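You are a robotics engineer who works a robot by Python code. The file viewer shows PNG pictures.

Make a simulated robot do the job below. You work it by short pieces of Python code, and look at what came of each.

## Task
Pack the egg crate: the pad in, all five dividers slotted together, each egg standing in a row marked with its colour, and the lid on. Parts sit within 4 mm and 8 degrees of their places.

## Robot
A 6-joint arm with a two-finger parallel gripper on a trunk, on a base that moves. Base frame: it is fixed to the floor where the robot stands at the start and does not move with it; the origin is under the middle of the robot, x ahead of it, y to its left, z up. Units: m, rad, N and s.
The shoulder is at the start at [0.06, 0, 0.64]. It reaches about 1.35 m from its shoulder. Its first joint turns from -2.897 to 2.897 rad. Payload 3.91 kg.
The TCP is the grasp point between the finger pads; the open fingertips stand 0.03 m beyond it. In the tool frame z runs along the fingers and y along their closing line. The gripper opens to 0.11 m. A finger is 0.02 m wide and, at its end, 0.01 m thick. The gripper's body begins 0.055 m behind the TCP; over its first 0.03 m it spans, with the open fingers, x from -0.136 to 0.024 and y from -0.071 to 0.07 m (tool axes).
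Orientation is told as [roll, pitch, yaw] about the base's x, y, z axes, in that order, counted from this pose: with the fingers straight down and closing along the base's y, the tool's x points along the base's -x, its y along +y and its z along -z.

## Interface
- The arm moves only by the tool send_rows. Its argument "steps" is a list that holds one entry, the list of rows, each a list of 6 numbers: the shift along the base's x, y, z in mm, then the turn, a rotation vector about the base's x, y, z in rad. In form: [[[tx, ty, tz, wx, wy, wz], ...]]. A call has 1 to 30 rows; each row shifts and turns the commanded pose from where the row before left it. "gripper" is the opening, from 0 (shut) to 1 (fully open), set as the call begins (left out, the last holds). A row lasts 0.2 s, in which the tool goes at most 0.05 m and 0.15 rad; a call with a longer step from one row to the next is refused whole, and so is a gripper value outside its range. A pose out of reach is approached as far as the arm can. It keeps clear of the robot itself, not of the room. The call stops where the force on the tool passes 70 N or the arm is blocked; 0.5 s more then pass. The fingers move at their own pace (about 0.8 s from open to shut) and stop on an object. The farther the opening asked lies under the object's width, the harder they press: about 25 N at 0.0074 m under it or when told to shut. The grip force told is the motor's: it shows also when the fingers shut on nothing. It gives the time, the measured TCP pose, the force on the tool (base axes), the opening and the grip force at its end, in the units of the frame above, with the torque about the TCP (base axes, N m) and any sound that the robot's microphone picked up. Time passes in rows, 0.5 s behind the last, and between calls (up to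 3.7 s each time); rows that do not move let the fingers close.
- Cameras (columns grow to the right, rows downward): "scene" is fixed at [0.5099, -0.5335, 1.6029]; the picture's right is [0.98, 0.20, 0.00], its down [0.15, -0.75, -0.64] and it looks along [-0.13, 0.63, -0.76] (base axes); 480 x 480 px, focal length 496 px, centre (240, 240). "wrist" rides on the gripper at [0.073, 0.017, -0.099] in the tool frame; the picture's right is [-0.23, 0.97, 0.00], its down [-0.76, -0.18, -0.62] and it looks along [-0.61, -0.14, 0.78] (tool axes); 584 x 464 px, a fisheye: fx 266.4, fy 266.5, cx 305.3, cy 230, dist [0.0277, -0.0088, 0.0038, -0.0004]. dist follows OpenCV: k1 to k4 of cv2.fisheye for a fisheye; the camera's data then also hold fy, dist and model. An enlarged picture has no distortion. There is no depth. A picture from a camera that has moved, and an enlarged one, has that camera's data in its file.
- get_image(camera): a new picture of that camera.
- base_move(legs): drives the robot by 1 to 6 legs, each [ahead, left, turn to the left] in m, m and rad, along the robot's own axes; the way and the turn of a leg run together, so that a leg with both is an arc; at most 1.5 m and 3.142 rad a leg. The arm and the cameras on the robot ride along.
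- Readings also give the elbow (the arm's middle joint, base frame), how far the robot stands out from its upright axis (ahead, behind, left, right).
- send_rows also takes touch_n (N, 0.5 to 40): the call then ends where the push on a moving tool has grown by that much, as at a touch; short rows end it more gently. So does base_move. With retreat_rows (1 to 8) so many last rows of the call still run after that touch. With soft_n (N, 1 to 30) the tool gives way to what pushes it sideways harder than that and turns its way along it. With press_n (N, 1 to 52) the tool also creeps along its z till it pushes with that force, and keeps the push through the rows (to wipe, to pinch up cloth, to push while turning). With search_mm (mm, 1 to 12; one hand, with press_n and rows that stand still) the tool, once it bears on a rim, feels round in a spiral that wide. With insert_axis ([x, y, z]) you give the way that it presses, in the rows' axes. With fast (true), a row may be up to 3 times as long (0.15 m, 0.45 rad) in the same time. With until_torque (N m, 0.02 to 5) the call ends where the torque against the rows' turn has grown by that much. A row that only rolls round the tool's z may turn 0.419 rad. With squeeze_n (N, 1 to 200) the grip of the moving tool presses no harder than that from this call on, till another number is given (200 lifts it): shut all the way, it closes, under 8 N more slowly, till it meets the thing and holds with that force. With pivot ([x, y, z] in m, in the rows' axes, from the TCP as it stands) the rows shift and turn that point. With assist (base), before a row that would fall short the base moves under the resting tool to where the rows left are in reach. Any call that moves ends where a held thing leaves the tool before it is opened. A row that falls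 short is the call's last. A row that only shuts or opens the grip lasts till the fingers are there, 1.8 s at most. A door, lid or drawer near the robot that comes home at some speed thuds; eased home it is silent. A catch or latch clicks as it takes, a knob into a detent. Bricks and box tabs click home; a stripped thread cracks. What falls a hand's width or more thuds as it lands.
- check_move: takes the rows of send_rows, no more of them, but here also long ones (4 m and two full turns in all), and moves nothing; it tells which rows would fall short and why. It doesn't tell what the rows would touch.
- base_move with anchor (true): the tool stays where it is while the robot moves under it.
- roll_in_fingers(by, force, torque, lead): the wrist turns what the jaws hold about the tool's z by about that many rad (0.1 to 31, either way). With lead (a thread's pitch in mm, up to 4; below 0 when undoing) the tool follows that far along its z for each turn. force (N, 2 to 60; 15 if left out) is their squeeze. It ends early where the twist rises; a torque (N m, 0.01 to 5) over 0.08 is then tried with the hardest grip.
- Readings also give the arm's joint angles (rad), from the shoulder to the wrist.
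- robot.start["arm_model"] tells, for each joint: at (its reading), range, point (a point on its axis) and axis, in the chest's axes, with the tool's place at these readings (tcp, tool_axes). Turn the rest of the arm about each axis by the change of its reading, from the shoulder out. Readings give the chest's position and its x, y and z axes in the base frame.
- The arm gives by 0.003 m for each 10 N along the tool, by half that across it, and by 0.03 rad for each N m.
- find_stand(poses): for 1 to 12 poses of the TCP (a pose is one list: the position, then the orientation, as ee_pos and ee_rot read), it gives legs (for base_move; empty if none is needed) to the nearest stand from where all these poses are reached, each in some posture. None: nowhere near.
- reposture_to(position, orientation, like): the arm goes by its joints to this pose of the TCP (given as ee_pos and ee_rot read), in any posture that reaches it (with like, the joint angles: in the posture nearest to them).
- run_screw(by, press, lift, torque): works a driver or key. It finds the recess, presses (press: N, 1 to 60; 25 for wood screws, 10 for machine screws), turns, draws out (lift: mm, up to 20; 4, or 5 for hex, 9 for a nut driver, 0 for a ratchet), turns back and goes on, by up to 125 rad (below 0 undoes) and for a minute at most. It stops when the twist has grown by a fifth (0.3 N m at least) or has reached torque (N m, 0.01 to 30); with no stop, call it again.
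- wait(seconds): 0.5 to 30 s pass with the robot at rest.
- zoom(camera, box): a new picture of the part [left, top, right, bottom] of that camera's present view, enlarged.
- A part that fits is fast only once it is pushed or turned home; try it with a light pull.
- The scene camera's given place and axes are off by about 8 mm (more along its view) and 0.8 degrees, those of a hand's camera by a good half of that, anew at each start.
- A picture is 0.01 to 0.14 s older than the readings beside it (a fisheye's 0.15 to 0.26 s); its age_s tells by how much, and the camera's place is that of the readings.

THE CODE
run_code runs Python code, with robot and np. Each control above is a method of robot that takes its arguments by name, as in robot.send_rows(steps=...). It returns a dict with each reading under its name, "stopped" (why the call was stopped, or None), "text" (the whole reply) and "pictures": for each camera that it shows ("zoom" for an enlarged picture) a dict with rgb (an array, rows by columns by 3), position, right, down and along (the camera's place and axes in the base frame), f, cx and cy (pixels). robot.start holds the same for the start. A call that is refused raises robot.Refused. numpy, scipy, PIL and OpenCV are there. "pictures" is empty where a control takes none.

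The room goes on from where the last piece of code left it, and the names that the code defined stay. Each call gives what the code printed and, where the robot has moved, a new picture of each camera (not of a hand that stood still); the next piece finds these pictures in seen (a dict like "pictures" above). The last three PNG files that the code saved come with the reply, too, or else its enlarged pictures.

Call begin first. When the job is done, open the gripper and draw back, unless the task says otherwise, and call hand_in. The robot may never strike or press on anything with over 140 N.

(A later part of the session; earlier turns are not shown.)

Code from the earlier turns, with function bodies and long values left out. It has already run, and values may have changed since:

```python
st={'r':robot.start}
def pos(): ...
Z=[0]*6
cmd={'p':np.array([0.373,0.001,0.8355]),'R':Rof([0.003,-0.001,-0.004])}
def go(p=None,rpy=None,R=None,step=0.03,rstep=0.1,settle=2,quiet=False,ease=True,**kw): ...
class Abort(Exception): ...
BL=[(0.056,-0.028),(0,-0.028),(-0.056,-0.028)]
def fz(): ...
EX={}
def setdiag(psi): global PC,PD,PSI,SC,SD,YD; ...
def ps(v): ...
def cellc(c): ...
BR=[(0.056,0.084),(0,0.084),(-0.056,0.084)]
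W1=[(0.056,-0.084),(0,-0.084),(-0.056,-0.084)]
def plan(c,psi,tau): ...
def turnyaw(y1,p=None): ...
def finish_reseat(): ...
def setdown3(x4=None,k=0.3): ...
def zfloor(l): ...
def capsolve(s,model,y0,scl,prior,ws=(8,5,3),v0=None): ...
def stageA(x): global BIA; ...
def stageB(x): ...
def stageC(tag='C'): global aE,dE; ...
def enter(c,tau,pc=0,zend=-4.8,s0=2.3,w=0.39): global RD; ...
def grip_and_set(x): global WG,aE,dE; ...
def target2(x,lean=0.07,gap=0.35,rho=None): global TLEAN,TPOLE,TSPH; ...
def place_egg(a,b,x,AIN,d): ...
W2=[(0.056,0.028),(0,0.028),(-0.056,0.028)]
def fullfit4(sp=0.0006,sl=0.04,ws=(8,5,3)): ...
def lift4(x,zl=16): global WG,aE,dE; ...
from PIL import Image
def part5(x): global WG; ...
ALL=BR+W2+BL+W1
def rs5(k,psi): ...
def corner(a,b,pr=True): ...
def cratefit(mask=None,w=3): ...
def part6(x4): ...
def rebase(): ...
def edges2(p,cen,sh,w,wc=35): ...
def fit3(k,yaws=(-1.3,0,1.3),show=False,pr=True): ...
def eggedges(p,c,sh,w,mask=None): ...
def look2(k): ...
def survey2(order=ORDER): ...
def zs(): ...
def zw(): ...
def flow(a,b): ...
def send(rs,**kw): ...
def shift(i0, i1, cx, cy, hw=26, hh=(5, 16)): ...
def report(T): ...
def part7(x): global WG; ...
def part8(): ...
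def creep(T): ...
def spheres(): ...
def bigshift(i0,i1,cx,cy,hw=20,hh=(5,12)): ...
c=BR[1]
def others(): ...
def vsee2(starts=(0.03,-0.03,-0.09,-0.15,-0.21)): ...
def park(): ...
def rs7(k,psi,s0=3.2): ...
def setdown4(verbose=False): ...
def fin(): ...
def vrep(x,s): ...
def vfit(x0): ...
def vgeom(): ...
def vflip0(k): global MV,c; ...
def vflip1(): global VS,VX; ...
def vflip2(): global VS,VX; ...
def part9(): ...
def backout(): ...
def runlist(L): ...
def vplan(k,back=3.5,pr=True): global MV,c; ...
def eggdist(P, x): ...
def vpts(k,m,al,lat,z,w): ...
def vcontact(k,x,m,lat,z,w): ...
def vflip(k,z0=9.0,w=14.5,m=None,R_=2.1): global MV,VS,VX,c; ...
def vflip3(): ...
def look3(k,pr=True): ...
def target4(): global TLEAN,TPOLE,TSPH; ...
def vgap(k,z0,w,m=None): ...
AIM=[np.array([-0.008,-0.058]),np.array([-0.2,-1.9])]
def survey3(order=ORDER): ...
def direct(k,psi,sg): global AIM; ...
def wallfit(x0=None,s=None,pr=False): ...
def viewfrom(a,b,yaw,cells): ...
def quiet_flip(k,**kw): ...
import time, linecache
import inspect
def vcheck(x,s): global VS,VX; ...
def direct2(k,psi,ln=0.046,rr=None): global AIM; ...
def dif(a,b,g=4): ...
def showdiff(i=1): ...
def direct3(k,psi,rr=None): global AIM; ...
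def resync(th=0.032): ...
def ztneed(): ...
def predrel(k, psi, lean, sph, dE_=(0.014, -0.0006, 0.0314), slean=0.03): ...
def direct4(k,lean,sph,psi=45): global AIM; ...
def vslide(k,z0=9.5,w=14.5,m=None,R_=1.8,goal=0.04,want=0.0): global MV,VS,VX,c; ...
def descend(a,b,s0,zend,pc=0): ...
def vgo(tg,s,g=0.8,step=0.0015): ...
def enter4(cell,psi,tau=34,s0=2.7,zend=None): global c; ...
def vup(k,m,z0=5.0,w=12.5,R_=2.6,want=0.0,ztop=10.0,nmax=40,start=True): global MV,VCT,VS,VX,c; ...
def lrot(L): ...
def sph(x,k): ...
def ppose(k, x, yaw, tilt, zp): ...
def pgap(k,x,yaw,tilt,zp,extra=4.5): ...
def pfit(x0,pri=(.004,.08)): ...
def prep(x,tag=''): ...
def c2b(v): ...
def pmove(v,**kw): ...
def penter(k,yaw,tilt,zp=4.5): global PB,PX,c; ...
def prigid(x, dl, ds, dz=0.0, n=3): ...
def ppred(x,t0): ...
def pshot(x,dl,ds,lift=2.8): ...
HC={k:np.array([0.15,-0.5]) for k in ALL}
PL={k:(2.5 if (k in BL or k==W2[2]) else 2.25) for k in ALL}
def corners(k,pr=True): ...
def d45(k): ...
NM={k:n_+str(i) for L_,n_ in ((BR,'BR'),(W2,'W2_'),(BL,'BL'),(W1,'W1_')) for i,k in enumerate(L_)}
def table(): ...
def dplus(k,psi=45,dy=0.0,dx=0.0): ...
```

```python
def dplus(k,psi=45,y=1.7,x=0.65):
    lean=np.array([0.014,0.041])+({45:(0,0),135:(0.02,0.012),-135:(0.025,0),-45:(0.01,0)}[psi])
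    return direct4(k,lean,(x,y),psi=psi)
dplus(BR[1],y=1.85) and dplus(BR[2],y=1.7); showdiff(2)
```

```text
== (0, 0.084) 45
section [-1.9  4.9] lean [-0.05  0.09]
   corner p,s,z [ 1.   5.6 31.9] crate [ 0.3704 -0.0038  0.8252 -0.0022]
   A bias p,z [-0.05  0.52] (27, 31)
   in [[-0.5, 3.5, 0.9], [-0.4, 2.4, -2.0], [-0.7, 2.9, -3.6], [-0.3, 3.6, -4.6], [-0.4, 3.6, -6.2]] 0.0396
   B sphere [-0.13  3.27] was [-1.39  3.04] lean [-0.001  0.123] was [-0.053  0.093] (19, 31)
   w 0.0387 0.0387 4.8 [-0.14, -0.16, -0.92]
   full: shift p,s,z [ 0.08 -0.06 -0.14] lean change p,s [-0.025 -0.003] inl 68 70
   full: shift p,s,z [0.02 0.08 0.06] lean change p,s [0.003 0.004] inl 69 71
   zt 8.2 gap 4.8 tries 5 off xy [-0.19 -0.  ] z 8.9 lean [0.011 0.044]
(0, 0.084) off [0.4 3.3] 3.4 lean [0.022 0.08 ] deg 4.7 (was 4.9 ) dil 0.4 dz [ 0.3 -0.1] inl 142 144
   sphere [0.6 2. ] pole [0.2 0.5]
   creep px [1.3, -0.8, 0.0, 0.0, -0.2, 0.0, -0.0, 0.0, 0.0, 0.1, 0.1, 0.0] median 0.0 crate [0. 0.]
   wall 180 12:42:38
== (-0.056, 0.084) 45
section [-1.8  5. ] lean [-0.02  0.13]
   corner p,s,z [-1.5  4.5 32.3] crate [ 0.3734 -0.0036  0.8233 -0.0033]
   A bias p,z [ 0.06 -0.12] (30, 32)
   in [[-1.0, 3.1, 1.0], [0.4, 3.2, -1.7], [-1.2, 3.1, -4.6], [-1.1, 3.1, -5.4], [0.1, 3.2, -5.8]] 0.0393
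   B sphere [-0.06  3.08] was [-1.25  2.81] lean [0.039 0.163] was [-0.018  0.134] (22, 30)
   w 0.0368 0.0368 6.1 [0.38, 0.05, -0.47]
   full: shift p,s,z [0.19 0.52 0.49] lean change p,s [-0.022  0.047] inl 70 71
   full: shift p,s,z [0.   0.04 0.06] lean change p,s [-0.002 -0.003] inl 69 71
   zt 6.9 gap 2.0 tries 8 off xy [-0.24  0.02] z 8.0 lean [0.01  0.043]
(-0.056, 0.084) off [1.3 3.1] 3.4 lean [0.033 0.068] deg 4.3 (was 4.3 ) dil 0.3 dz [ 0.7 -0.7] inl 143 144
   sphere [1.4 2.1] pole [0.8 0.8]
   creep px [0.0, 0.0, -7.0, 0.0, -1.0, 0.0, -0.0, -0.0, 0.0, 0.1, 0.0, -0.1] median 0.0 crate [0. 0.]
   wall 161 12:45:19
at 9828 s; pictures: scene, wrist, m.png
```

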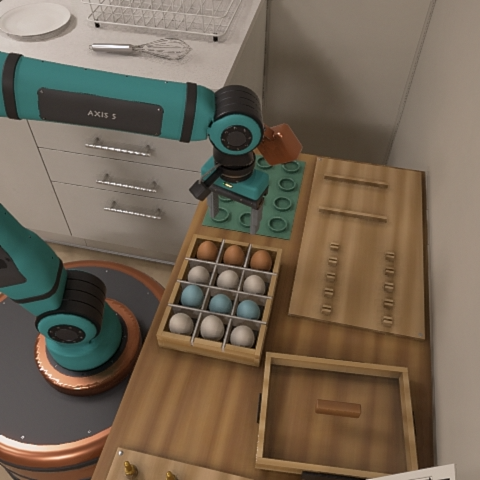

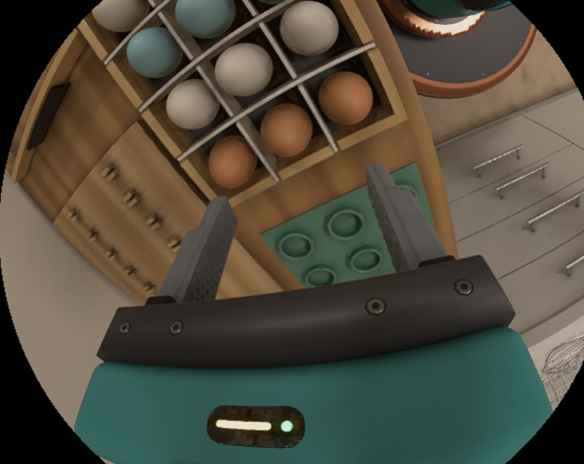

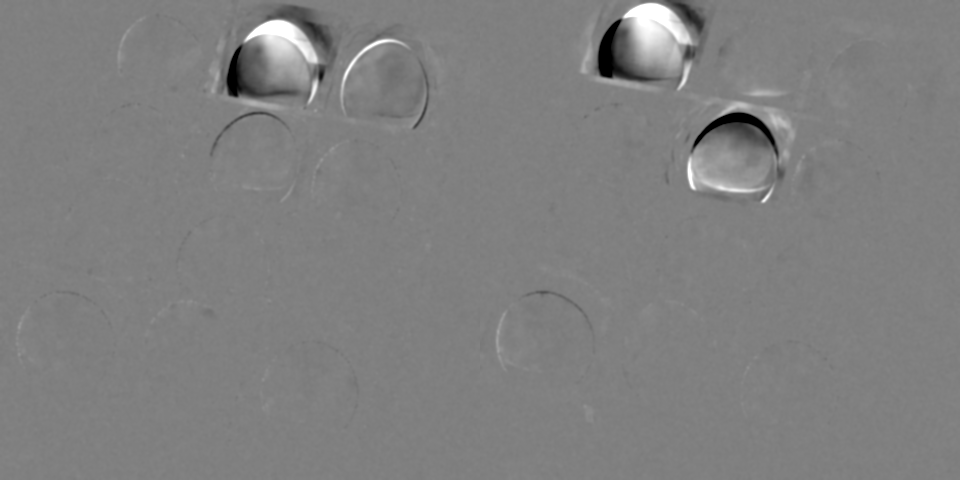

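```python
go([0.372,0.05,0.93],[0,0,0],step=0.02,rstep=0.13,quiet=True,settle=0)
for k in (BR[0],W2[1],W2[2]): look2(k)
table()
for k,p_ in ((W2[2],135),(W2[1],135),(W2[0],45)): print(NM[k],p_,predrel(k,p_,(0.03,0.05),(0.8,1.5)),predrel(k,p_,(-0.01,0.05),(-0.8,1.5)))
Image.new('RGB',(8,8)).save('m.png')
```

```text
(0.056, 0.084) off [0.2 3.1] 3.1 lean [0.039 0.119] deg 7.2 (was 7.3 ) dil 0.3 dz [ 0.7 -0.4] inl 140 141
(0, 0.028) off [ 3.  -2.1] 3.7 lean [ 0.146 -0.084] deg 9.6 (was 9.9 ) dil 0.4 dz [ 0.2 -0. ] inl 144 144
(-0.056, 0.028) off [-0.1 -4.6] 4.6 lean [ 0.071 -0.154] deg 9.7 (was 9.9 ) dil 0.2 dz [ 0.3 -0. ] inl 134 138
BR0    7.2 deg 3.1 mm dir   72 sph [0.3 1.1] pole [-0.4 -1. ] [(-45, [2.1, 2.4]), (-135, [-2.4, 2.1])]
BR1    4.7 deg 3.4 mm dir   74 sph [0.6 2. ] pole [0.2 0.5] [(-45, [2.6, 1.9]), (-135, [-1.9, 2.6])]
BR2    4.3 deg 3.4 mm dir   64 sph [1.4 2.1] pole [0.8 0.8] [(-45, [3.4, 0.6]), (-135, [-0.6, 3.4])]
W2_0   6.5 deg 3.7 mm dir -118 sph [-1.2 -2.7] pole [-0.3 -0.9] [(45, [-0.4, 4.6]), (135, [4.6, 0.4])]
W2_1   9.6 deg 3.7 mm dir  -30 sph [ 1.7 -1.8] pole [-0.9 -0.3] [(135, [-0.8, 4.4]), (-135, [4.4, 0.8])]
W2_2   9.7 deg 4.6 mm dir  -65 sph [-0.5 -3.4] pole [-1.8 -0.6] [(45, [-4.5, 3.2]), (135, [3.2, 4.5])]
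BL0   12.2 deg 5.0 mm dir -120 sph [-0.9 -3.3] pole [ 1. -0.] [(45, [-1.6, 6.1]), (135, [6.1, 1.6])]
BL1    6.9 deg 4.2 mm dir  -73 sph [ 1.3 -3.2] pole [ 0.7 -1.1] [(45, [-4.4, 1.9]), (135, [1.9, 4.4])]
BL2    7.5 deg 3.6 mm dir   85 sph [1.  1.7] pole [ 0.8 -0.6] [(-45, [4.1, 1.7]), (-135, [-1.7, 4.1])]
W1_0   7.1 deg 4.0 mm dir  -83 sph [-0.9 -3.5] pole [-1.2 -1.3] [(45, [-2.1, 3.6]), (135, [3.6, 2.1])]
W1_1   5.9 deg 3.4 mm dir  146 sph [-1.4  1.5] pole [0.2 0.5] [(-45, [0.7, 4.3]), (-135, [-4.3, 0.7])]
W1_2  10.0 deg 3.7 mm dir -137 sph [-1.2 -1.9] pole [1.1 0.2] [(45, [-0.3, 3.7]), (135, [3.7, 0.3])]
W2_2 135 (np.float64(11.1), np.float64(1.3), np.float64(5.5), (-0.056, 0.084)) (np.float64(10.3), np.float64(0.6), np.float64(4.7), (-0.056, 0.084))
W2_1 135 (np.float64(9.6), np.float64(1.8), np.float64(5.8), (0, 0.084)) (np.float64(8.8), np.float64(0.7), np.float64(2.7), (-0.056, 0.028))
W2_0 45 (np.float64(9.4), np.float64(1.7), np.float64(5.9), (0.056, 0.084)) (np.float64(10.2), np.float64(2.3), np.float64(6.8), (0.056, 0.084))
at 9855 s; pictures: scene, wrist, m.png
```

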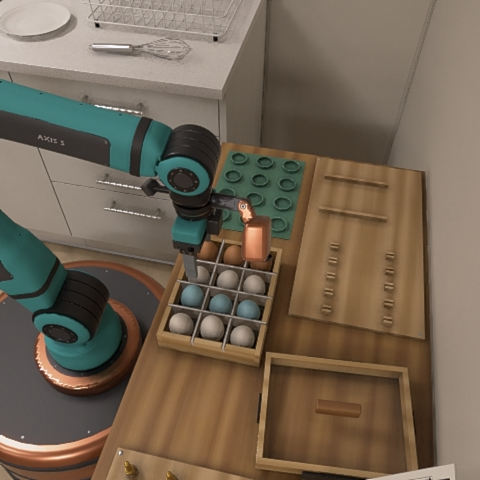

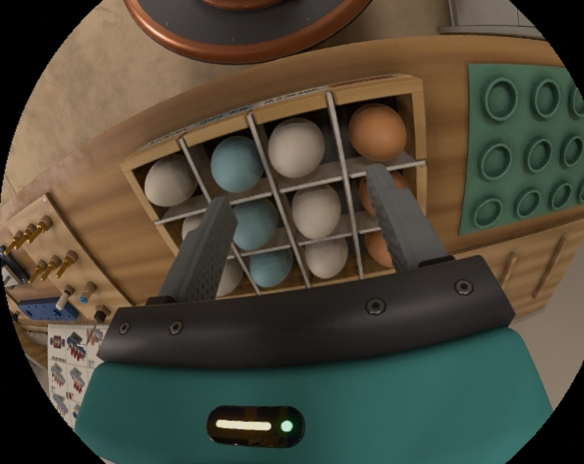

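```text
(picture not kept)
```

```python
direct4(W2[1],(0.036,0.054),(0.65,1.35),psi=135) and direct4(W2[2],(0.036,0.052),(0.8,1.3),psi=135); showdiff(2)
```

```text
== (0, 0.028) 135
section [-0.8  4.4] lean [-0.04  0.16]
   corner p,s,z [ 5.7  2.4 33.9] crate [ 0.3704 -0.0018  0.8267 -0.001 ]
   A bias p,z [0.15 0.42] (24, 31)
   in [[-0.3, 3.2, 1.1], [-1.1, 3.3, -2.1], [-0.7, 2.6, -3.8], [0.4, 3.4, -4.8], [0.6, 3.6, -5.7]] 0.0399
   B sphere [0.21 2.48] was [0.06 2.47] lean [-0.026  0.165] was [-0.044  0.162] (15, 29)
   w 0.0377 0.0377 6.5 [-0.03, -0.14, -0.5]
   full: shift p,s,z [0.23 0.81 0.57] lean change p,s [-0.021  0.033] inl 67 71
   full: shift p,s,z [0.03 0.02 0.05] lean change p,s [0.001 0.002] inl 68 72
   zt 8.2 gap 2.7 tries 16 off xy [-0.44 -0.08] z 8.8 lean [0.031 0.055]
(0, 0.028) off [3.2 0.4] 3.3 lean [ 0.131 -0.015] deg 7.5 (was 7.8 ) dil 1.0 dz [-0.6 -0.8] inl 144 144
   sphere [ 2.1 -0. ] pole [-0.2  0.3]
   creep px [0.0, 0.0, 0.0, 0.0, 1.2, 0.0, -0.0, 0.1, 0.0, 0.1, 0.1, -0.1] median 0.0 crate [0. 0.]
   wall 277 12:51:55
== (-0.056, 0.028) 135
section [3.2 4.5] lean [0.06 0.16]
   corner p,s,z [ 7.6  2.4 33.4] crate [ 0.3704 -0.0029  0.8261 -0.0047]
   A bias p,z [-0.5   0.18] (16, 30)
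   in [[1.2, 3.4, 0.9], [2.1, 3.2, -2.7], [-0.2, 2.7, -2.7], [-0.8, 2.6, -4.6], [-0.5, 2.7, -5.3]] 0.04
   B sphere [1.83 2.5 ] was [2.76 1.99] lean [-0.     0.181] was [0.059 0.159] (24, 28)
   w 0.0376 0.0376 6.7 [0.27, 0.29, -0.16]
   full: shift p,s,z [-0.2  -0.5  -0.13] lean change p,s [0.005 0.032] inl 64 68
   full: shift p,s,z [0.02 0.08 0.12] lean change p,s [ 0.002 -0.001] inl 66 72
   zt 9.6 gap 2.1 tries 8 off xy [-0.16  0.15] z 9.6 lean [0.032 0.056]
(-0.056, 0.028) off [0.4 3.2] 3.2 lean [0.011 0.085] deg 4.9 (was 4.9 ) dil 1.1 dz [-1.1 -1.3] inl 143 144
   sphere [0.5 1.9] pole [0.3 0.4]
   creep px [0.1, 0.0, 0.0, 0.0, -0.0, -0.9, -0.0, 0.0, -0.0, 0.1, 0.1, -0.1] median 0.0 crate [0. 0.]
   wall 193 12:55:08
at 9978 s; pictures: scene, wrist, m.png
```

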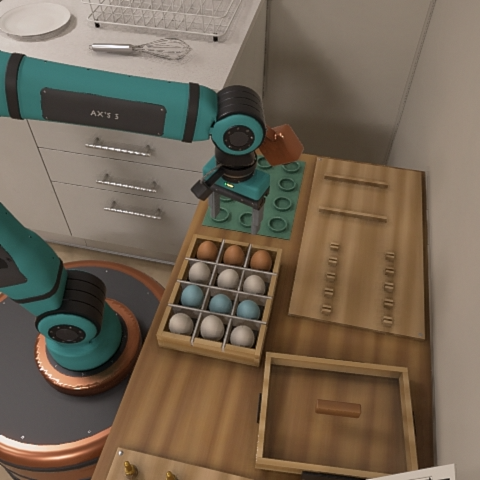

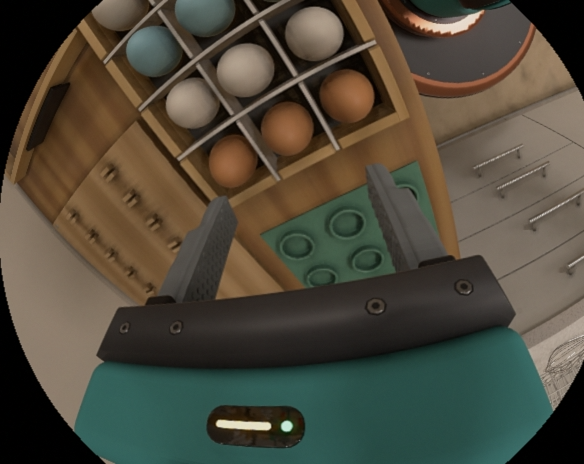

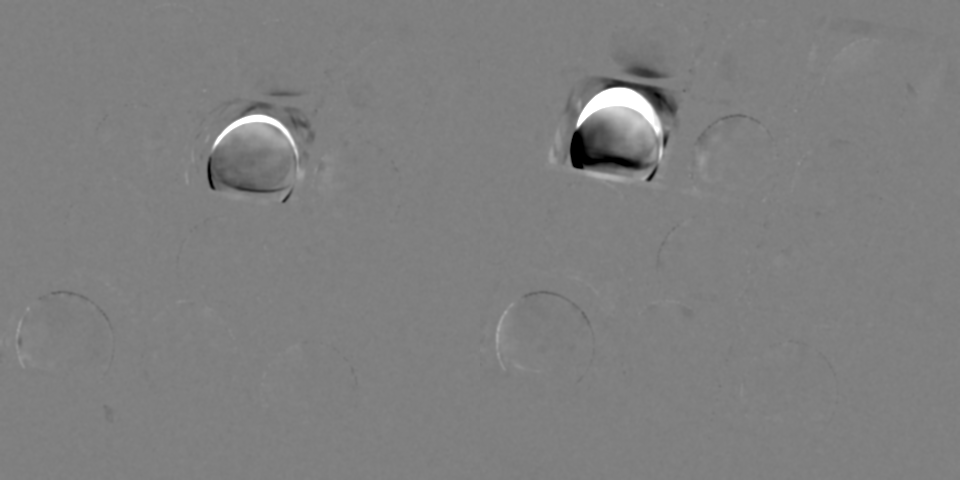

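```python
k=W1[2]
go([0.372,0.0,0.93],[0,0,0],step=0.02,rstep=0.13,quiet=True,settle=0)
_vf=viewfrom
def viewfrom(a,b,yaw,cells):
    if (a,b)==W1[2] and yaw>1: a,b=-0.045,-0.055
    return _vf(a,b,yaw,cells)
look3(k);print(plan(k,np.radians(45),np.radians(34)),predrel(k,45,(0.014,0.045),(0.65,1.6)),predrel(k,45,(-0.025,0.045),(-1.0,1.6)))
```

```text
(-0.056, -0.084) off [-3.1 -3.6] 4.8 lean [-0.141 -0.158] deg 12.1 (was 12.1 ) dil -0.2 dz [-0.   0.5  0.4] inl 210 214
   sphere [-1.9 -2.2] pole [0.7 0.6]
(array([-0.4,  5. ]), array([-0.01,  0.21]), array([-1.2,  9.6]), (0, -0.084), 'every row is in reach') (np.float64(9.6), np.float64(0.4), np.float64(1.7), (0, -0.084)) (np.float64(10.3), np.float64(0.8), np.float64(4.8), (0, -0.084))
at 9996 s; pictures: scene, wrist, m.png
```

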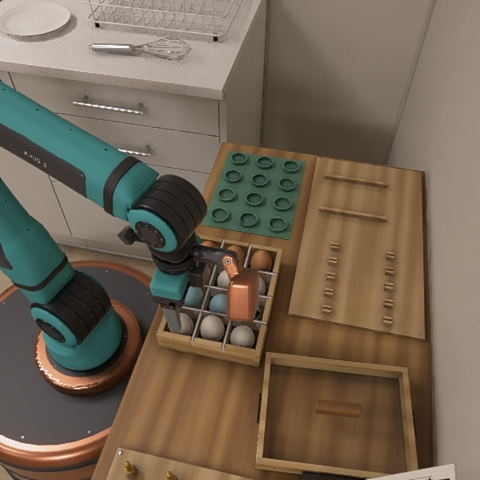

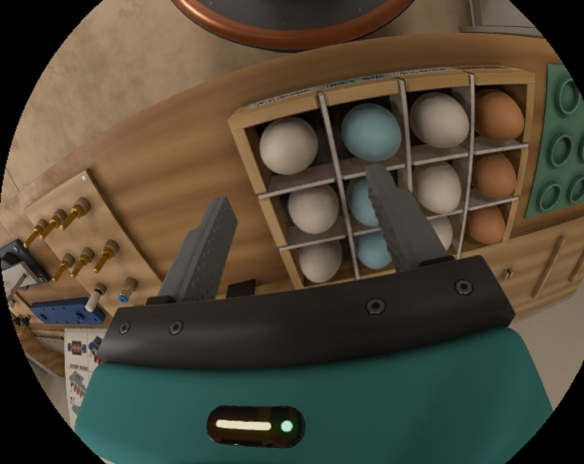

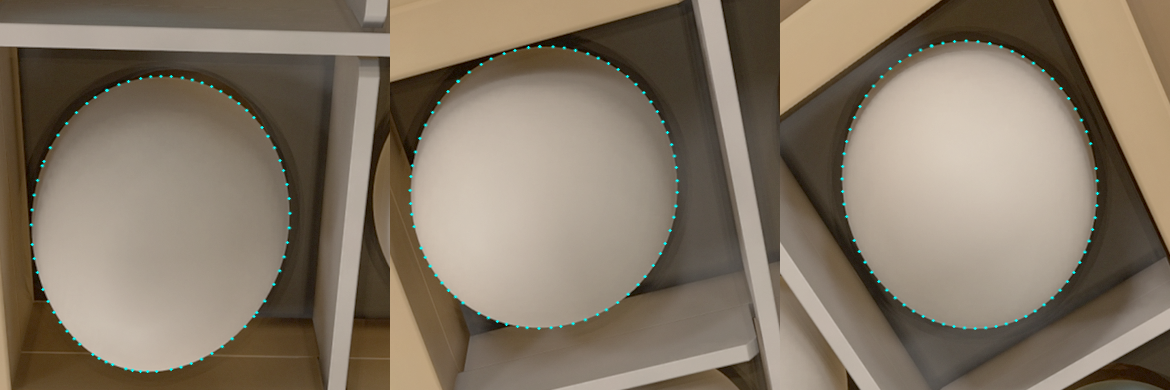

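```python
src=inspect.getsource(setdown4).replace("ok=np.hypot(*u)<(0.42 if i<12 else 0.55) and abs(u[1])<(0.22 if i<10 else 0.33)","ok=abs(u[0])<(0.26 if i<14 else 0.36 if i<22 else 0.5) and abs(u[1])<(0.28 if i<10 else 0.4)")
linecache.cache['sd4_src']=(len(src),None,src.splitlines(True),'sd4_src')
exec(compile(src,'sd4_src','exec'),globals())
direct4(W1[2],(-0.022,0.044),(-1.1,1.6)) and direct4(W2[0],(0.015,0.044),(0.55,1.55)); showdiff(2)
```

```text
== (-0.056, -0.084) 45
section [-0.4  5. ] lean [-0.01  0.21]
   corner p,s,z [ 1.8  5.5 31.7] crate [ 0.3703 -0.0035  0.8261 -0.0033]
   A bias p,z [-0.39  0.66] (24, 29)
   in [[0.8, 3.6, 1.0], [-0.4, 3.5, -2.3], [0.0, 3.6, -4.8], [1.0, 4.1, -6.6]] 0.0398
   B sphere [0.84 2.79] was [-0.27  2.89] lean [0.048 0.231] was [-0.012  0.211] (15, 26)
   w 0.0381 0.0381 6.6 [0.02, 0.08, -0.34]
   full: shift p,s,z [0.23 0.5  0.08] lean change p,s [-0.047  0.007] inl 63 70
   full: shift p,s,z [-0.02 -0.03 -0.01] lean change p,s [ 0.    -0.001] inl 64 71
   zt 9.1 gap 2.1 tries 2 off xy [-0.16  0.01] z 9.4 lean [-0.023  0.049]
(-0.056, -0.084) off [-0.3 -4.3] 4.3 lean [-0.006 -0.254] deg 14.5 (was 14.6 ) dil 0.0 dz [ 0.3 -0.4] inl 140 141
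   sphere [-0.4 -1.9] pole [-0.3  2.6]
   creep px [0.0, 0.1, 0.0, 0.0, -0.1, 0.3, -0.0, 0.0, 0.0, 0.1, 0.1, -2.2] median 0.0 crate [0. 0.]
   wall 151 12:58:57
== (0.056, 0.028) 45
section [-0.4  4.6] lean [-0.03  0.11]
   corner p,s,z [ 2.4  3.1 32.8] crate [ 0.3711 -0.0042  0.827  -0.0008]
   A bias p,z [-0.29  0.  ] (27, 29)
   in [[0.2, 3.7, 1.9], [0.1, 3.4, -0.5], [0.3, 4.6, -4.4], [0.1, 4.1, -4.4], [1.1, 1.2, -6.0]] 0.0391
   B sphere [-0.9   2.86] was [-1.07  2.8 ] lean [-0.027  0.14 ] was [-0.034  0.109] (17, 29)
   w 0.0381 0.0381 4.2 [-0.03, -0.12, -0.55]
   full: shift p,s,z [0.44 0.66 0.57] lean change p,s [-0.034  0.057] inl 68 71
   full: shift p,s,z [0.02 0.07 0.04] lean change p,s [-0.     0.002] inl 69 72
   zt 9.5 gap 0.5 tries 6 off xy [ 0.13 -0.13] z 9.3 lean [0.017 0.046]
(0.056, 0.028) off [ 1.1 -3.1] 3.3 lean [ 0.027 -0.158] deg 9.2 (was 9.5 ) dil 0.4 dz [0.4 0.5] inl 136 142
   sphere [ 1.  -2.2] pole [0.5 0.6]
   creep px [0.3, 0.3, 0.2, -0.8, 0.1, 0.2, 0.2, 0.2, 0.3, 0.3, 0.4, 0.2] median 0.2 crate [1.  0.2]
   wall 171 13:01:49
at 10092 s; pictures: scene, wrist, m.png
```

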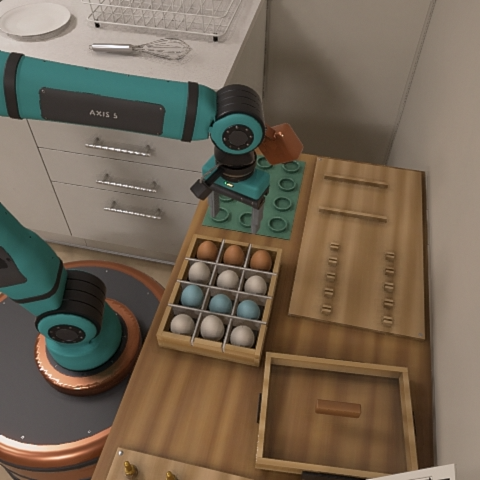

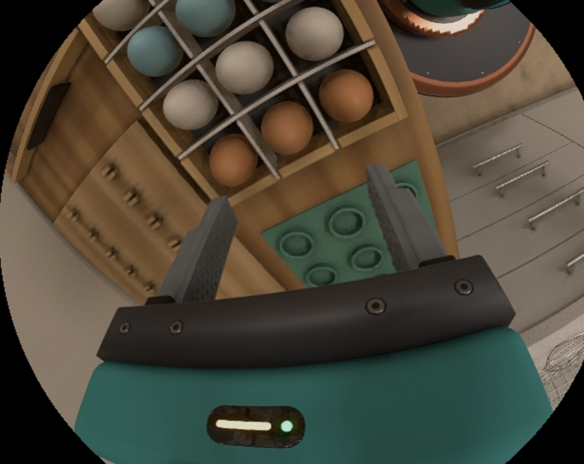

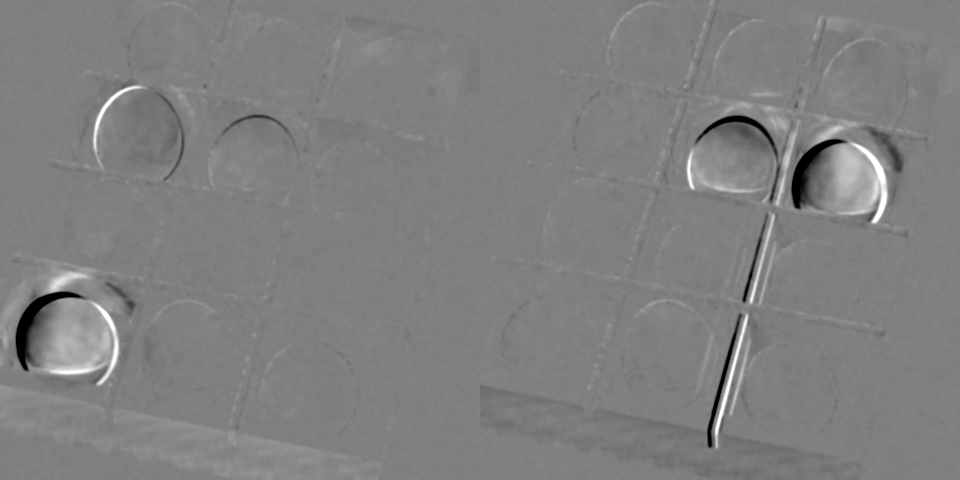

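```python
HC[BL[0]]=np.array([0.13,-0.8]);HC[W1[0]]=np.array([-0.1,-0.9]);PL[W1[0]]=2.4;HC[W1[2]]=np.array([-0.1,-0.8]);HC[W2[1]]=np.array([-0.15,-0.75]);PL[W2[1]]=2.25
HC[W2[0]]=np.array([-0.15,-0.55]);PL[W2[0]]=2.0;HC[BR[0]]=np.array([-0.4,-0.65]);PL[BR[0]]=1.9
ERR={45:(0.1,-0.35),135:(0.4,0.15),-135:(0.5,-0.3),-45:(0.35,-0.2)}
def aimc(k,ang,psi,ln=0.052,short=0.42):
    r=np.array([np.cos(np.radians(ang)),np.sin(np.radians(ang))]);V_=HC[k]+r*PL[k]/np.cos(np.pi/8);e=np.array(ERR[psi])
    return ln*r+e/36,V_-short*r-e/2
def dcorner(k,ang,psi,**kw):
    L_,S_=aimc(k,ang,psi,**kw);ok=direct4(k,L_,S_,psi=psi);print('    aimed',np.round(S_,2),np.round(L_,3),'pole',np.round(S_-18*L_,1));return ok
go([0.372,0.05,0.93],[0,0,0],step=0.02,rstep=0.13,quiet=True,settle=0)
look2(W2[1]);look2(BL[0])
for k,a_,p_ in ((BL[0],157.5,45),(W1[2],157.5,45),(W1[2],247.5,45),(W1[0],157.5,45),(W2[0],292.5,135),(W2[0],337.5,135),(W2[1],337.5,135),(W2[1],22.5,135),(BL[1],22.5,135),(BL[1],67.5,135)):
    a,b,c_,d=predrel(k,p_,*aimc(k,a_,p_));pl_=plan(k,np.radians(p_),np.radians(34));print(NM[k],a_,p_,'release',a,'gaps',b,c_,NM[d],'sec',pl_[0],'entry gap',pl_[2][1])
Image.new('RGB',(8,8)).save('m.png')
```

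```text
(0, 0.028) off [ 2.7 -2.2] 3.5 lean [ 0.123 -0.104] deg 9.2 (was 9.7 ) dil 0.4 dz [0.4 0.1] inl 144 144
(0.056, -0.028) off [-2.1 -4.8] 5.2 lean [-0.1   -0.185] deg 12.0 (was 12.1 ) dil 0.4 dz [-0.5 -0.1] inl 123 134
BL0 157.5 45 release 9.8 gaps 0.3 1.7 W2_0 sec [-1.8  6.3] entry gap 6.5
W1_2 157.5 45 release 11.1 gaps 4.2 8.3 BL2 sec [-3.7  3.3] entry gap 9.6
W1_2 247.5 45 release 6.4 gaps 3.9 6.5 W1_1 sec [-3.7  3.3] entry gap 9.6
W1_0 157.5 45 release 9.3 gaps 0.3 0.7 BL0 sec [-2.1  3.6] entry gap 3.7
W2_0 292.5 135 release 6.1 gaps 1.1 3.2 W2_1 sec [2.3 3.2] entry gap 5.9
W2_0 337.5 135 release 8.2 gaps 2.4 6.0 W2_1 sec [2.3 3.2] entry gap 5.9
W2_1 337.5 135 release 6.4 gaps 6.0 8.7 W2_2 sec [-0.4  4.2] entry gap 10.7
W2_1 22.5 135 release 8.7 gaps 4.0 7.6 BR1 sec [-0.4  4.2] entry gap 10.7
BL1 22.5 135 release 9.5 gaps 0.3 1.9 W2_1 sec [1.9 4.4] entry gap 5.6
BL1 67.5 135 release 11.0 gaps 0.4 0.6 W2_1 sec [1.9 4.4] entry gap 5.6
at 10112 s; pictures: scene, wrist, m.png
```

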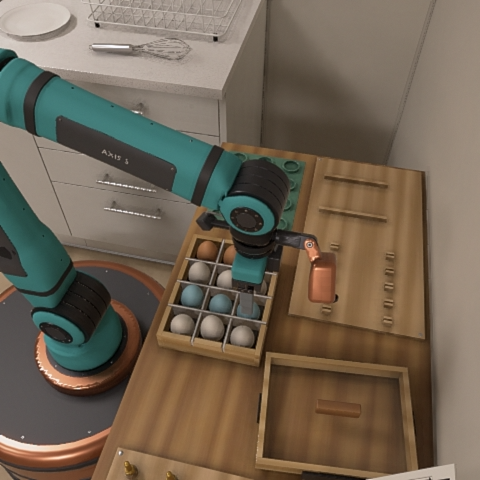

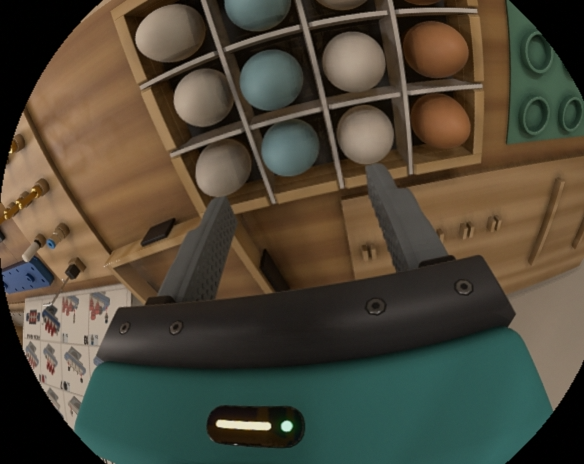

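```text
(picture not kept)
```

```python
dcorner(W2[0],337.5,135) and dcorner(W2[1],337.5,135); showdiff(2)
```

```text
== (0.056, 0.028) 135
section [2.3 3.2] lean [0.09 0.13]
   corner p,s,z [ 6.8  3.5 34.8] crate [ 0.3698 -0.0027  0.825   0.0004]
   A bias p,z [-0.44  0.86] (19, 31)
   in [[0.5, 3.5, 0.1], [0.0, 2.0, -1.9], [0.3, 2.1, -2.5], [-0.1, 3.2, -3.4], [-0.4, 3.9, -4.2, 'S', [0.5, 1.2, 0.3]], [-0.1, 3.7, -4.3, 'S', [0.3, -0.1, -0.2]], [-0.4, 3.6, -4.5, 'S', [-0.5, -0.5, 0.0]]] 0.0391
ABORT shallow
   resync [-0.003  0.025 -0.023]
(0.056, 0.028) off [ 1.9 -3.4] 3.9 lean [ 0.053 -0.215] deg 12.7 (was 12.8 ) dil 0.6 dz [-0.5 -0.4] inl 140 144
   creep px [0.0, 0.0, 0.0, 0.0, -0.0, 0.0, 0.0, 0.1, 0.1, 0.1, 0.0, 0.0] median 0.0 crate [0. 0.]
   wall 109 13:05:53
    aimed [ 1.26 -1.29] [ 0.059 -0.016] pole [ 0.2 -1. ]
at 10148 s; pictures: scene, wrist, m.png
```

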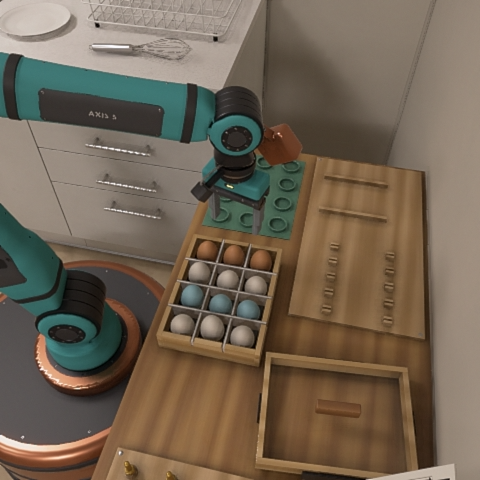

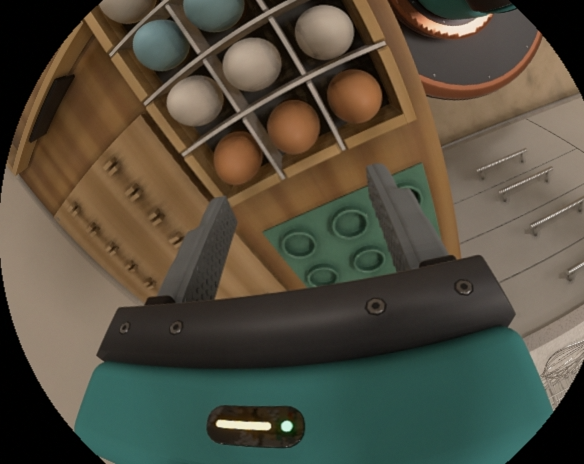

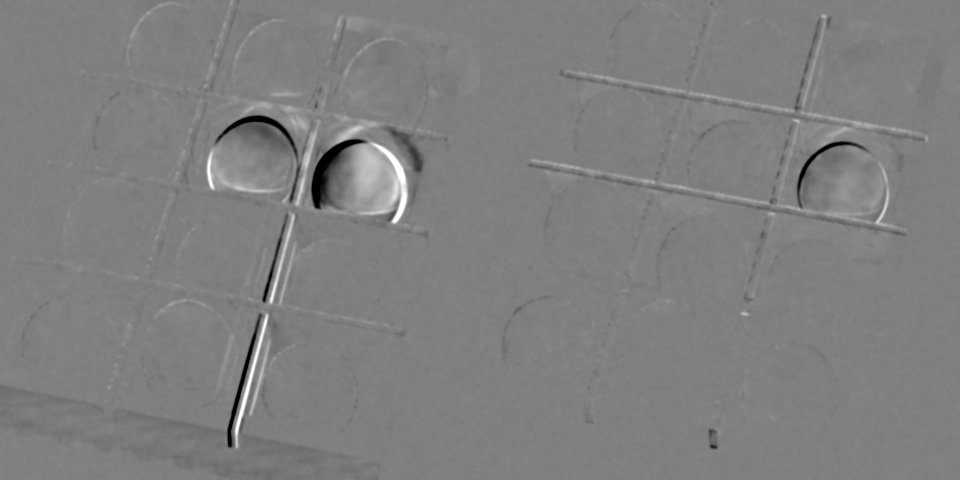

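```python
src=inspect.getsource(enter).replace("return descend(a,b,s0,zend,pc)","return descend(a,b,s0,zend+0.7*np.clip(BIA[1]*1000-0.25,-0.6,0.8),pc)")
linecache.cache['enter_src']=(len(src),None,src.splitlines(True),'enter_src');exec(compile(src,'enter_src','exec'),globals())
def enter4(cell,psi,tau=34,s0=2.7,zend=None):
    global c
    c=cell;setdiag(psi);target4();x=EX[c];sec=ps(x[:2]+0.005*x[6:]-cellc(c))*1000
    print('section',np.round(sec,1),'lean',np.round(ps(x[6:]),2))
    turnyaw(psi);far=abs(psi)>2;big=np.hypot(*x[6:])>0.2
    q=enter(c,np.radians(tau),pc=sec[0]*0.8,s0=s0+(0.3 if big else 0),zend=-6.2 if big else -5.7 if far else -6.0,w=0.386)
    if q[2]-np.clip(BIA[1]*1000-0.25,0,0.8)>(-4.7 if sec[1]>3.0 else -5.0): raise Abort('shallow')
dcorner(W2[0],337.5,135) and dcorner(W2[1],337.5,135); showdiff(2)
```

```text
== (0.056, 0.028) 135
section [2.  4.3] lean [0.11 0.19]
   corner p,s,z [ 4.5  5.7 33.8] crate [ 0.3702 -0.0018  0.8256 -0.0003]
   A bias p,z [-0.06  1.02] (13, 30)
   in [[0.2, 3.3, 0.8], [0.5, 2.6, -1.0], [0.2, 2.9, -4.1, 'S', [0.2, 0.0, -0.4]], [0.5, 2.0, -4.5, 'S', [-0.4, -0.1, -0.8]]] 0.0394
   B sphere [-0.88  2.41] was [0.18 2.52] lean [0.065 0.212] was [0.115 0.189] (21, 30)
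   w 0.0366 0.0354 5.9 [-0.05, -0.47, -0.44]
ABORT slid
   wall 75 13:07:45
    aimed [ 1.26 -1.29] [ 0.059 -0.016] pole [ 0.2 -1. ]
at 10172 s; pictures: scene, wrist, m.png
```

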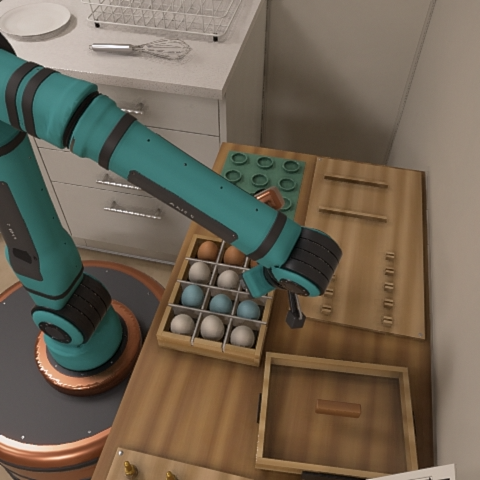

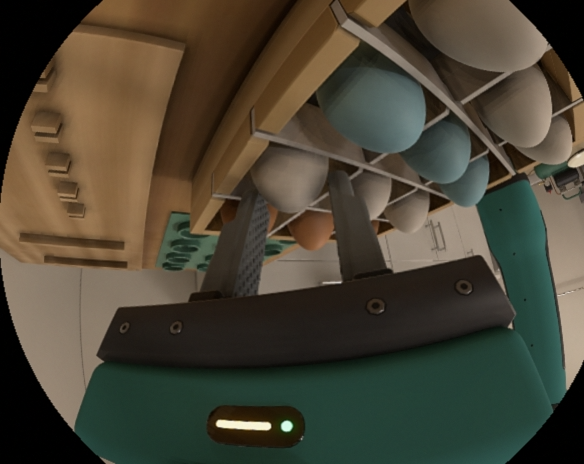

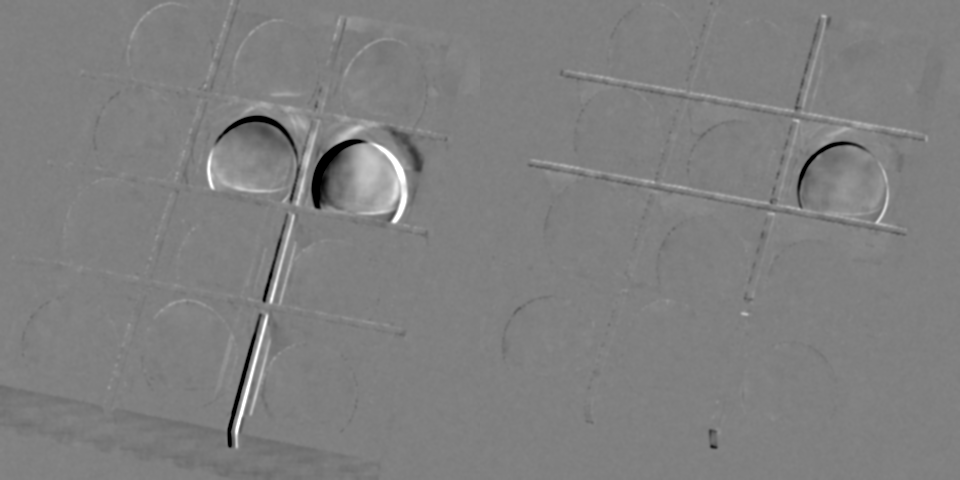

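```python
send([Z]*1);print(st['r']['grip_width'],st['r']['finger_force'],st['r']['stopped'])
backout();showdiff();print(np.round(sph(EX[c],c),1))
go([0.372,0.05,0.93],[0,0,0],step=0.02,rstep=0.13,quiet=True,settle=1)
for p_ in (45,135): print(plan(W2[0],np.radians(p_),np.radians(34)))
print(vgap(W2[0],9,14.5));corners(W2[0])
```

```text
0.0354 6.3 None
(0.056, 0.028) off [ 2.3 -3.1] 3.8 lean [ 0.069 -0.133] deg 8.6 (was 8.9 ) dil 0.3 dz [0.6 0. ] inl 140 142
   creep px [-0.1, -0.0, -0.8, 0.1, 0.1, 0.2, -0.1, -0.0, 0.0, -0.0, 0.1, 0.2] median 0.0 crate [0. 0.]
[ 1.9 -2.4]
(array([-4.1,  1.2]), array([-0.14,  0.05]), array([ 0. , 11.4]), (0, 0.028), 'every row is in reach')
(array([1.2, 4.1]), array([0.05, 0.14]), array([0. , 5.9]), (0, 0.028), 'every row is in reach')
(-27.4, 4.8)
    P [ 0.6 -0.1] corners (angle, lean, deviation, dir): [(22.5, 4.1, -7, [0.96, 0.26]), (67.5, 4.8, 20, [0.04, 1.0]), (112.5, 7.0, 24, [-0.73, 0.69]), (157.5, 8.9, 16, [-0.99, 0.12]), (202.5, 9.7, 3, [-0.9, -0.43]), (247.5, 9.4, -10, [-0.54, -0.84]), (292.5, 7.9, -21, [0.03, -1.0]), (337.5, 5.8, -24, [0.68, -0.73])]
at 10190 s; pictures: scene, wrist, m.png
```

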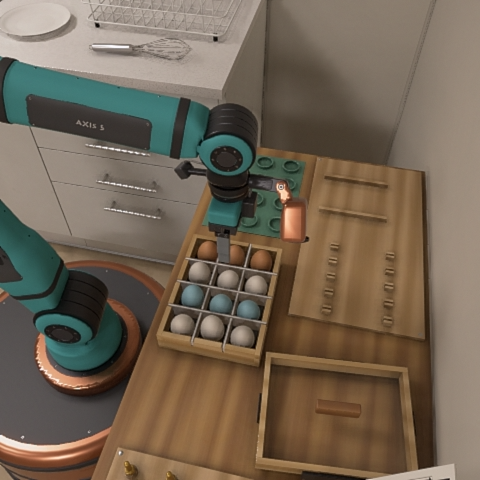

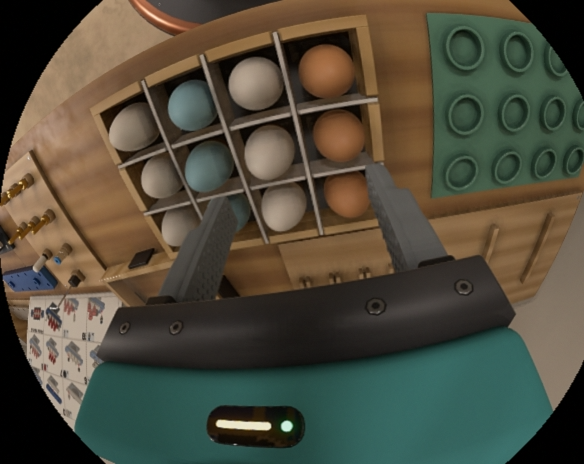

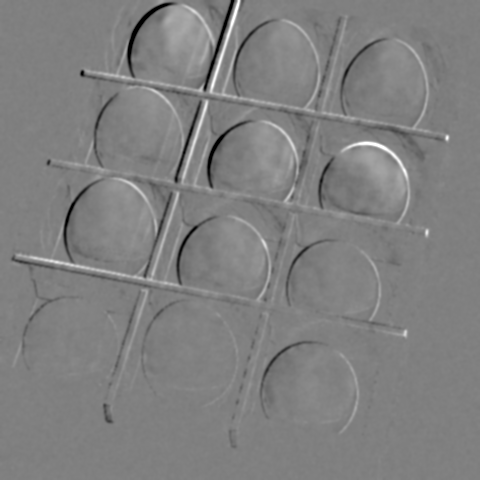

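```python
survey3(); table()
```

```text
7.2 -> (0.056, 0.084) off [0.7 3.4] 3.4 lean [0.055 0.136] deg 8.4 (was 8.3 ) dil 0.4 dz [ 0.2  0.8 -0.9] inl 209 214
 4.7 -> (0, 0.084) off [0.7 3.6] 3.7 lean [0.039 0.095] deg 5.9 (was 6.0 ) dil 0.3 dz [ 0.2 -0.   0.1] inl 208 215
 4.3 -> (-0.056, 0.084) off [2.7 2.8] 3.9 lean [0.087 0.083] deg 6.9 (was 6.8 ) dil 0.5 dz [-0.2 -0.3 -1. ] inl 207 215
 8.6 -> (0.056, 0.028) off [ 2.4 -2.9] 3.8 lean [ 0.075 -0.136] deg 8.9 (was 9.2 ) dil 0.0 dz [0.5 0.6 0.2] inl 210 215
 9.2 -> (0, 0.028) off [ 3.4 -1.8] 3.9 lean [ 0.154 -0.101] deg 10.6 (was 10.8 ) dil 0.0 dz [0.5 0.4 0.3] inl 215 216
 4.9 -> (-0.056, 0.028) off [-0.3  3.7] 3.7 lean [-0.005  0.104] deg 6.0 (was 5.9 ) dil 0.3 dz [ 0.6 -0.4 -0.1] inl 206 206
12.0 -> (0.056, -0.028) off [-1.6 -4.9] 5.2 lean [-0.091 -0.201] deg 12.6 (was 12.7 ) dil 0.2 dz [-0.1 -0.3  0.1] inl 196 207
 6.9 -> (0, -0.028) off [ 2.5 -3.5] 4.3 lean [ 0.067 -0.126] deg 8.2 (was 8.4 ) dil 0.3 dz [-0.1 -0.2  0.2] inl 203 211
 7.5 -> (-0.056, -0.028) off [1.8 3.7] 4.1 lean [0.037 0.155] deg 9.1 (was 8.6 ) dil 0.6 dz [ 0.  -0.2 -2.4] inl 204 206
 7.1 -> (0.056, -0.084) off [-0.5 -4.3] 4.3 lean [ 0.021 -0.153] deg 8.9 (was 9.0 ) dil -0.1 dz [0.4 0.1 0.7] inl 206 216
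 5.9 -> (0, -0.084) off [-1.9  3. ] 3.6 lean [-0.09   0.076] deg 6.8 (was 6.5 ) dil 0.4 dz [-0.1  0.3 -0.5] inl 202 215
14.5 -> (-0.056, -0.084) off [ 0.1 -4.2] 4.2 lean [ 0.015 -0.263] deg 15.1 (was 15.4 ) dil -0.2 dz [ 0.9  0.7 -0.8] inl 211 214
spheres [[0.6, 1.1], [0.8, 2.1], [2.3, 1.6], [1.9, -2.3], [2.0, -1.3], [0.0, 2.3], [-0.6, -3.6], [1.8, -2.7], [1.5, 1.7], [-0.9, -3.4], [-1.2, 1.7], [-0.3, -1.7]]
poles [[-0.4, -1.3], [0.1, 0.4], [0.7, 0.1], [0.5, 0.2], [-0.7, 0.5], [0.1, 0.4], [1.0, 0.1], [0.6, -0.4], [0.8, -1.0], [-1.3, -0.7], [0.5, 0.3], [-0.6, 3.0]]
BR0    8.4 deg 3.4 mm dir   68 sph [0.6 1.1] pole [-0.4 -1.3] [(-45, [2.7, 2.1]), (-135, [-2.1, 2.7])]
BR1    5.9 deg 3.7 mm dir   68 sph [0.8 2.1] pole [0.1 0.4] [(-45, [3.1, 1.8]), (-135, [-1.8, 3.1])]
BR2    6.9 deg 3.9 mm dir   44 sph [2.3 1.6] pole [0.7 0.1] [(135, [-4.5, 0.8]), (-135, [0.8, 4.5])]
W2_0   8.9 deg 3.8 mm dir  -61 sph [ 1.9 -2.3] pole [0.5 0.2] [(45, [-4.1, 1.0]), (135, [1.0, 4.1])]
W2_1  10.6 deg 3.9 mm dir  -33 sph [ 2.  -1.3] pole [-0.7  0.5] [(135, [-1.3, 4.6]), (-135, [4.6, 1.3])]
W2_2   6.0 deg 3.7 mm dir   93 sph [0.  2.3] pole [0.1 0.4] [(-45, [3.2, 2.8]), (-135, [-2.8, 3.2])]
BL0   12.6 deg 5.2 mm dir -114 sph [-0.6 -3.6] pole [1.  0.1] [(45, [-2.3, 6.1]), (135, [6.1, 2.3])]
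BL1    8.2 deg 4.3 mm dir  -62 sph [ 1.8 -2.7] pole [ 0.6 -0.4] [(45, [-4.9, 0.9]), (135, [0.9, 4.9])]
BL2    9.1 deg 4.1 mm dir   77 sph [1.5 1.7] pole [ 0.8 -1. ] [(-45, [5.0, 1.3]), (-135, [-1.3, 5.0])]
W1_0   8.9 deg 4.3 mm dir  -82 sph [-0.9 -3.4] pole [-1.3 -0.7] [(45, [-2.4, 3.9]), (135, [3.9, 2.4])]
W1_1   6.8 deg 3.6 mm dir  140 sph [-1.2  1.7] pole [0.5 0.3] [(-45, [1.1, 4.5]), (-135, [-4.5, 1.1])]
W1_2  15.1 deg 4.2 mm dir  -87 sph [-0.3 -1.7] pole [-0.6  3. ] [(45, [-4.0, 2.9]), (135, [2.9, 4.0])]
at 10266 s; pictures: scene, wrist, m.png
```

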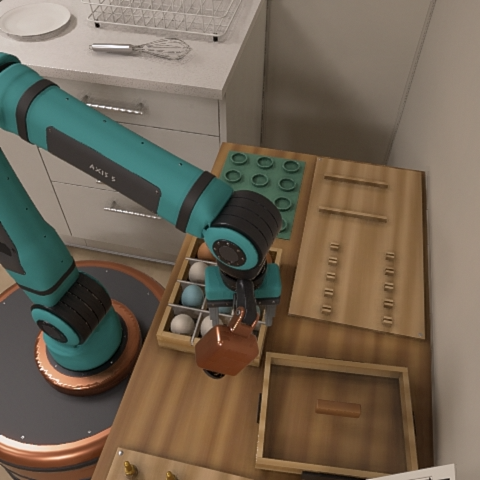

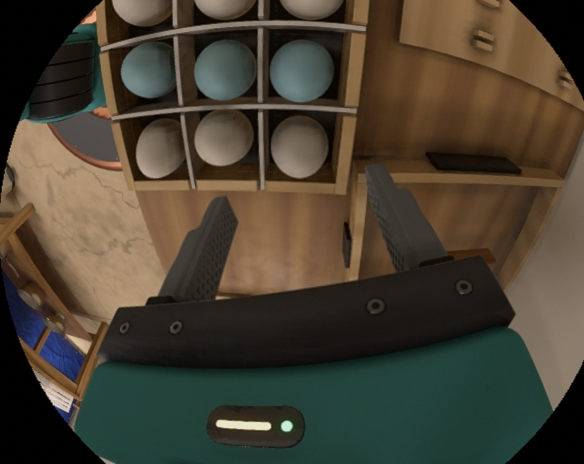

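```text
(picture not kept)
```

```python
print(pos(), cmd['p'], st['r']['grip_width'])
```

```text
[ 0.4259 -0.097   0.9059] [ 0.4262 -0.0951  0.905 ] 0.0768
at 10266 s; pictures: none, as the robot has not moved
```

```python
HC[BL[0]]=np.array([0.35,-0.9]);PL[BL[0]]=2.55;HC[W1[0]]=np.array([0.05,-0.9]);HC[W1[2]]=np.array([0.0,-0.75])
go([0.372,0.0,0.93],[0,0,0],step=0.02,rstep=0.13,quiet=True,settle=1)
print(predrel(BL[0],45,*aimc(BL[0],157.5,45,ln=0.055,short=0.55)))
dcorner(W1[2],247.5,45) and dcorner(BL[0],157.5,45,ln=0.055,short=0.55); showdiff(2)
```

```text
(np.float64(10.2), np.float64(0.5), np.float64(2.8), (0.056, 0.028))
== (-0.056, -0.084) 45
section [-4.   2.9] lean [-0.2   0.18]
   corner p,s,z [-4.1  5.2 31.5] crate [ 0.3702 -0.0031  0.8272 -0.0034]
   A bias p,z [-0.51  0.26] (28, 30)
   in [[-1.2, 4.0, 1.2], [0.1, 4.2, -0.2, 'S', [0.0, 0.1, 0.6]], [-0.4, 3.1, -3.8], [0.2, 3.3, -5.0, 'S', [-0.4, 0.0, -0.3]]] 0.0396
   B sphere [0.77 1.38] was [-1.03  1.44] lean [-0.105  0.165] was [-0.197  0.175] (12, 24)
   w 0.0372 0.0334 6.3 [-0.13, 0.12, -0.33]
ABORT slid
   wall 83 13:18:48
    aimed [-0.84 -2.49] [-0.017 -0.058] pole [-0.5 -1.4]
at 10289 s; pictures: scene, wrist, m.png
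```

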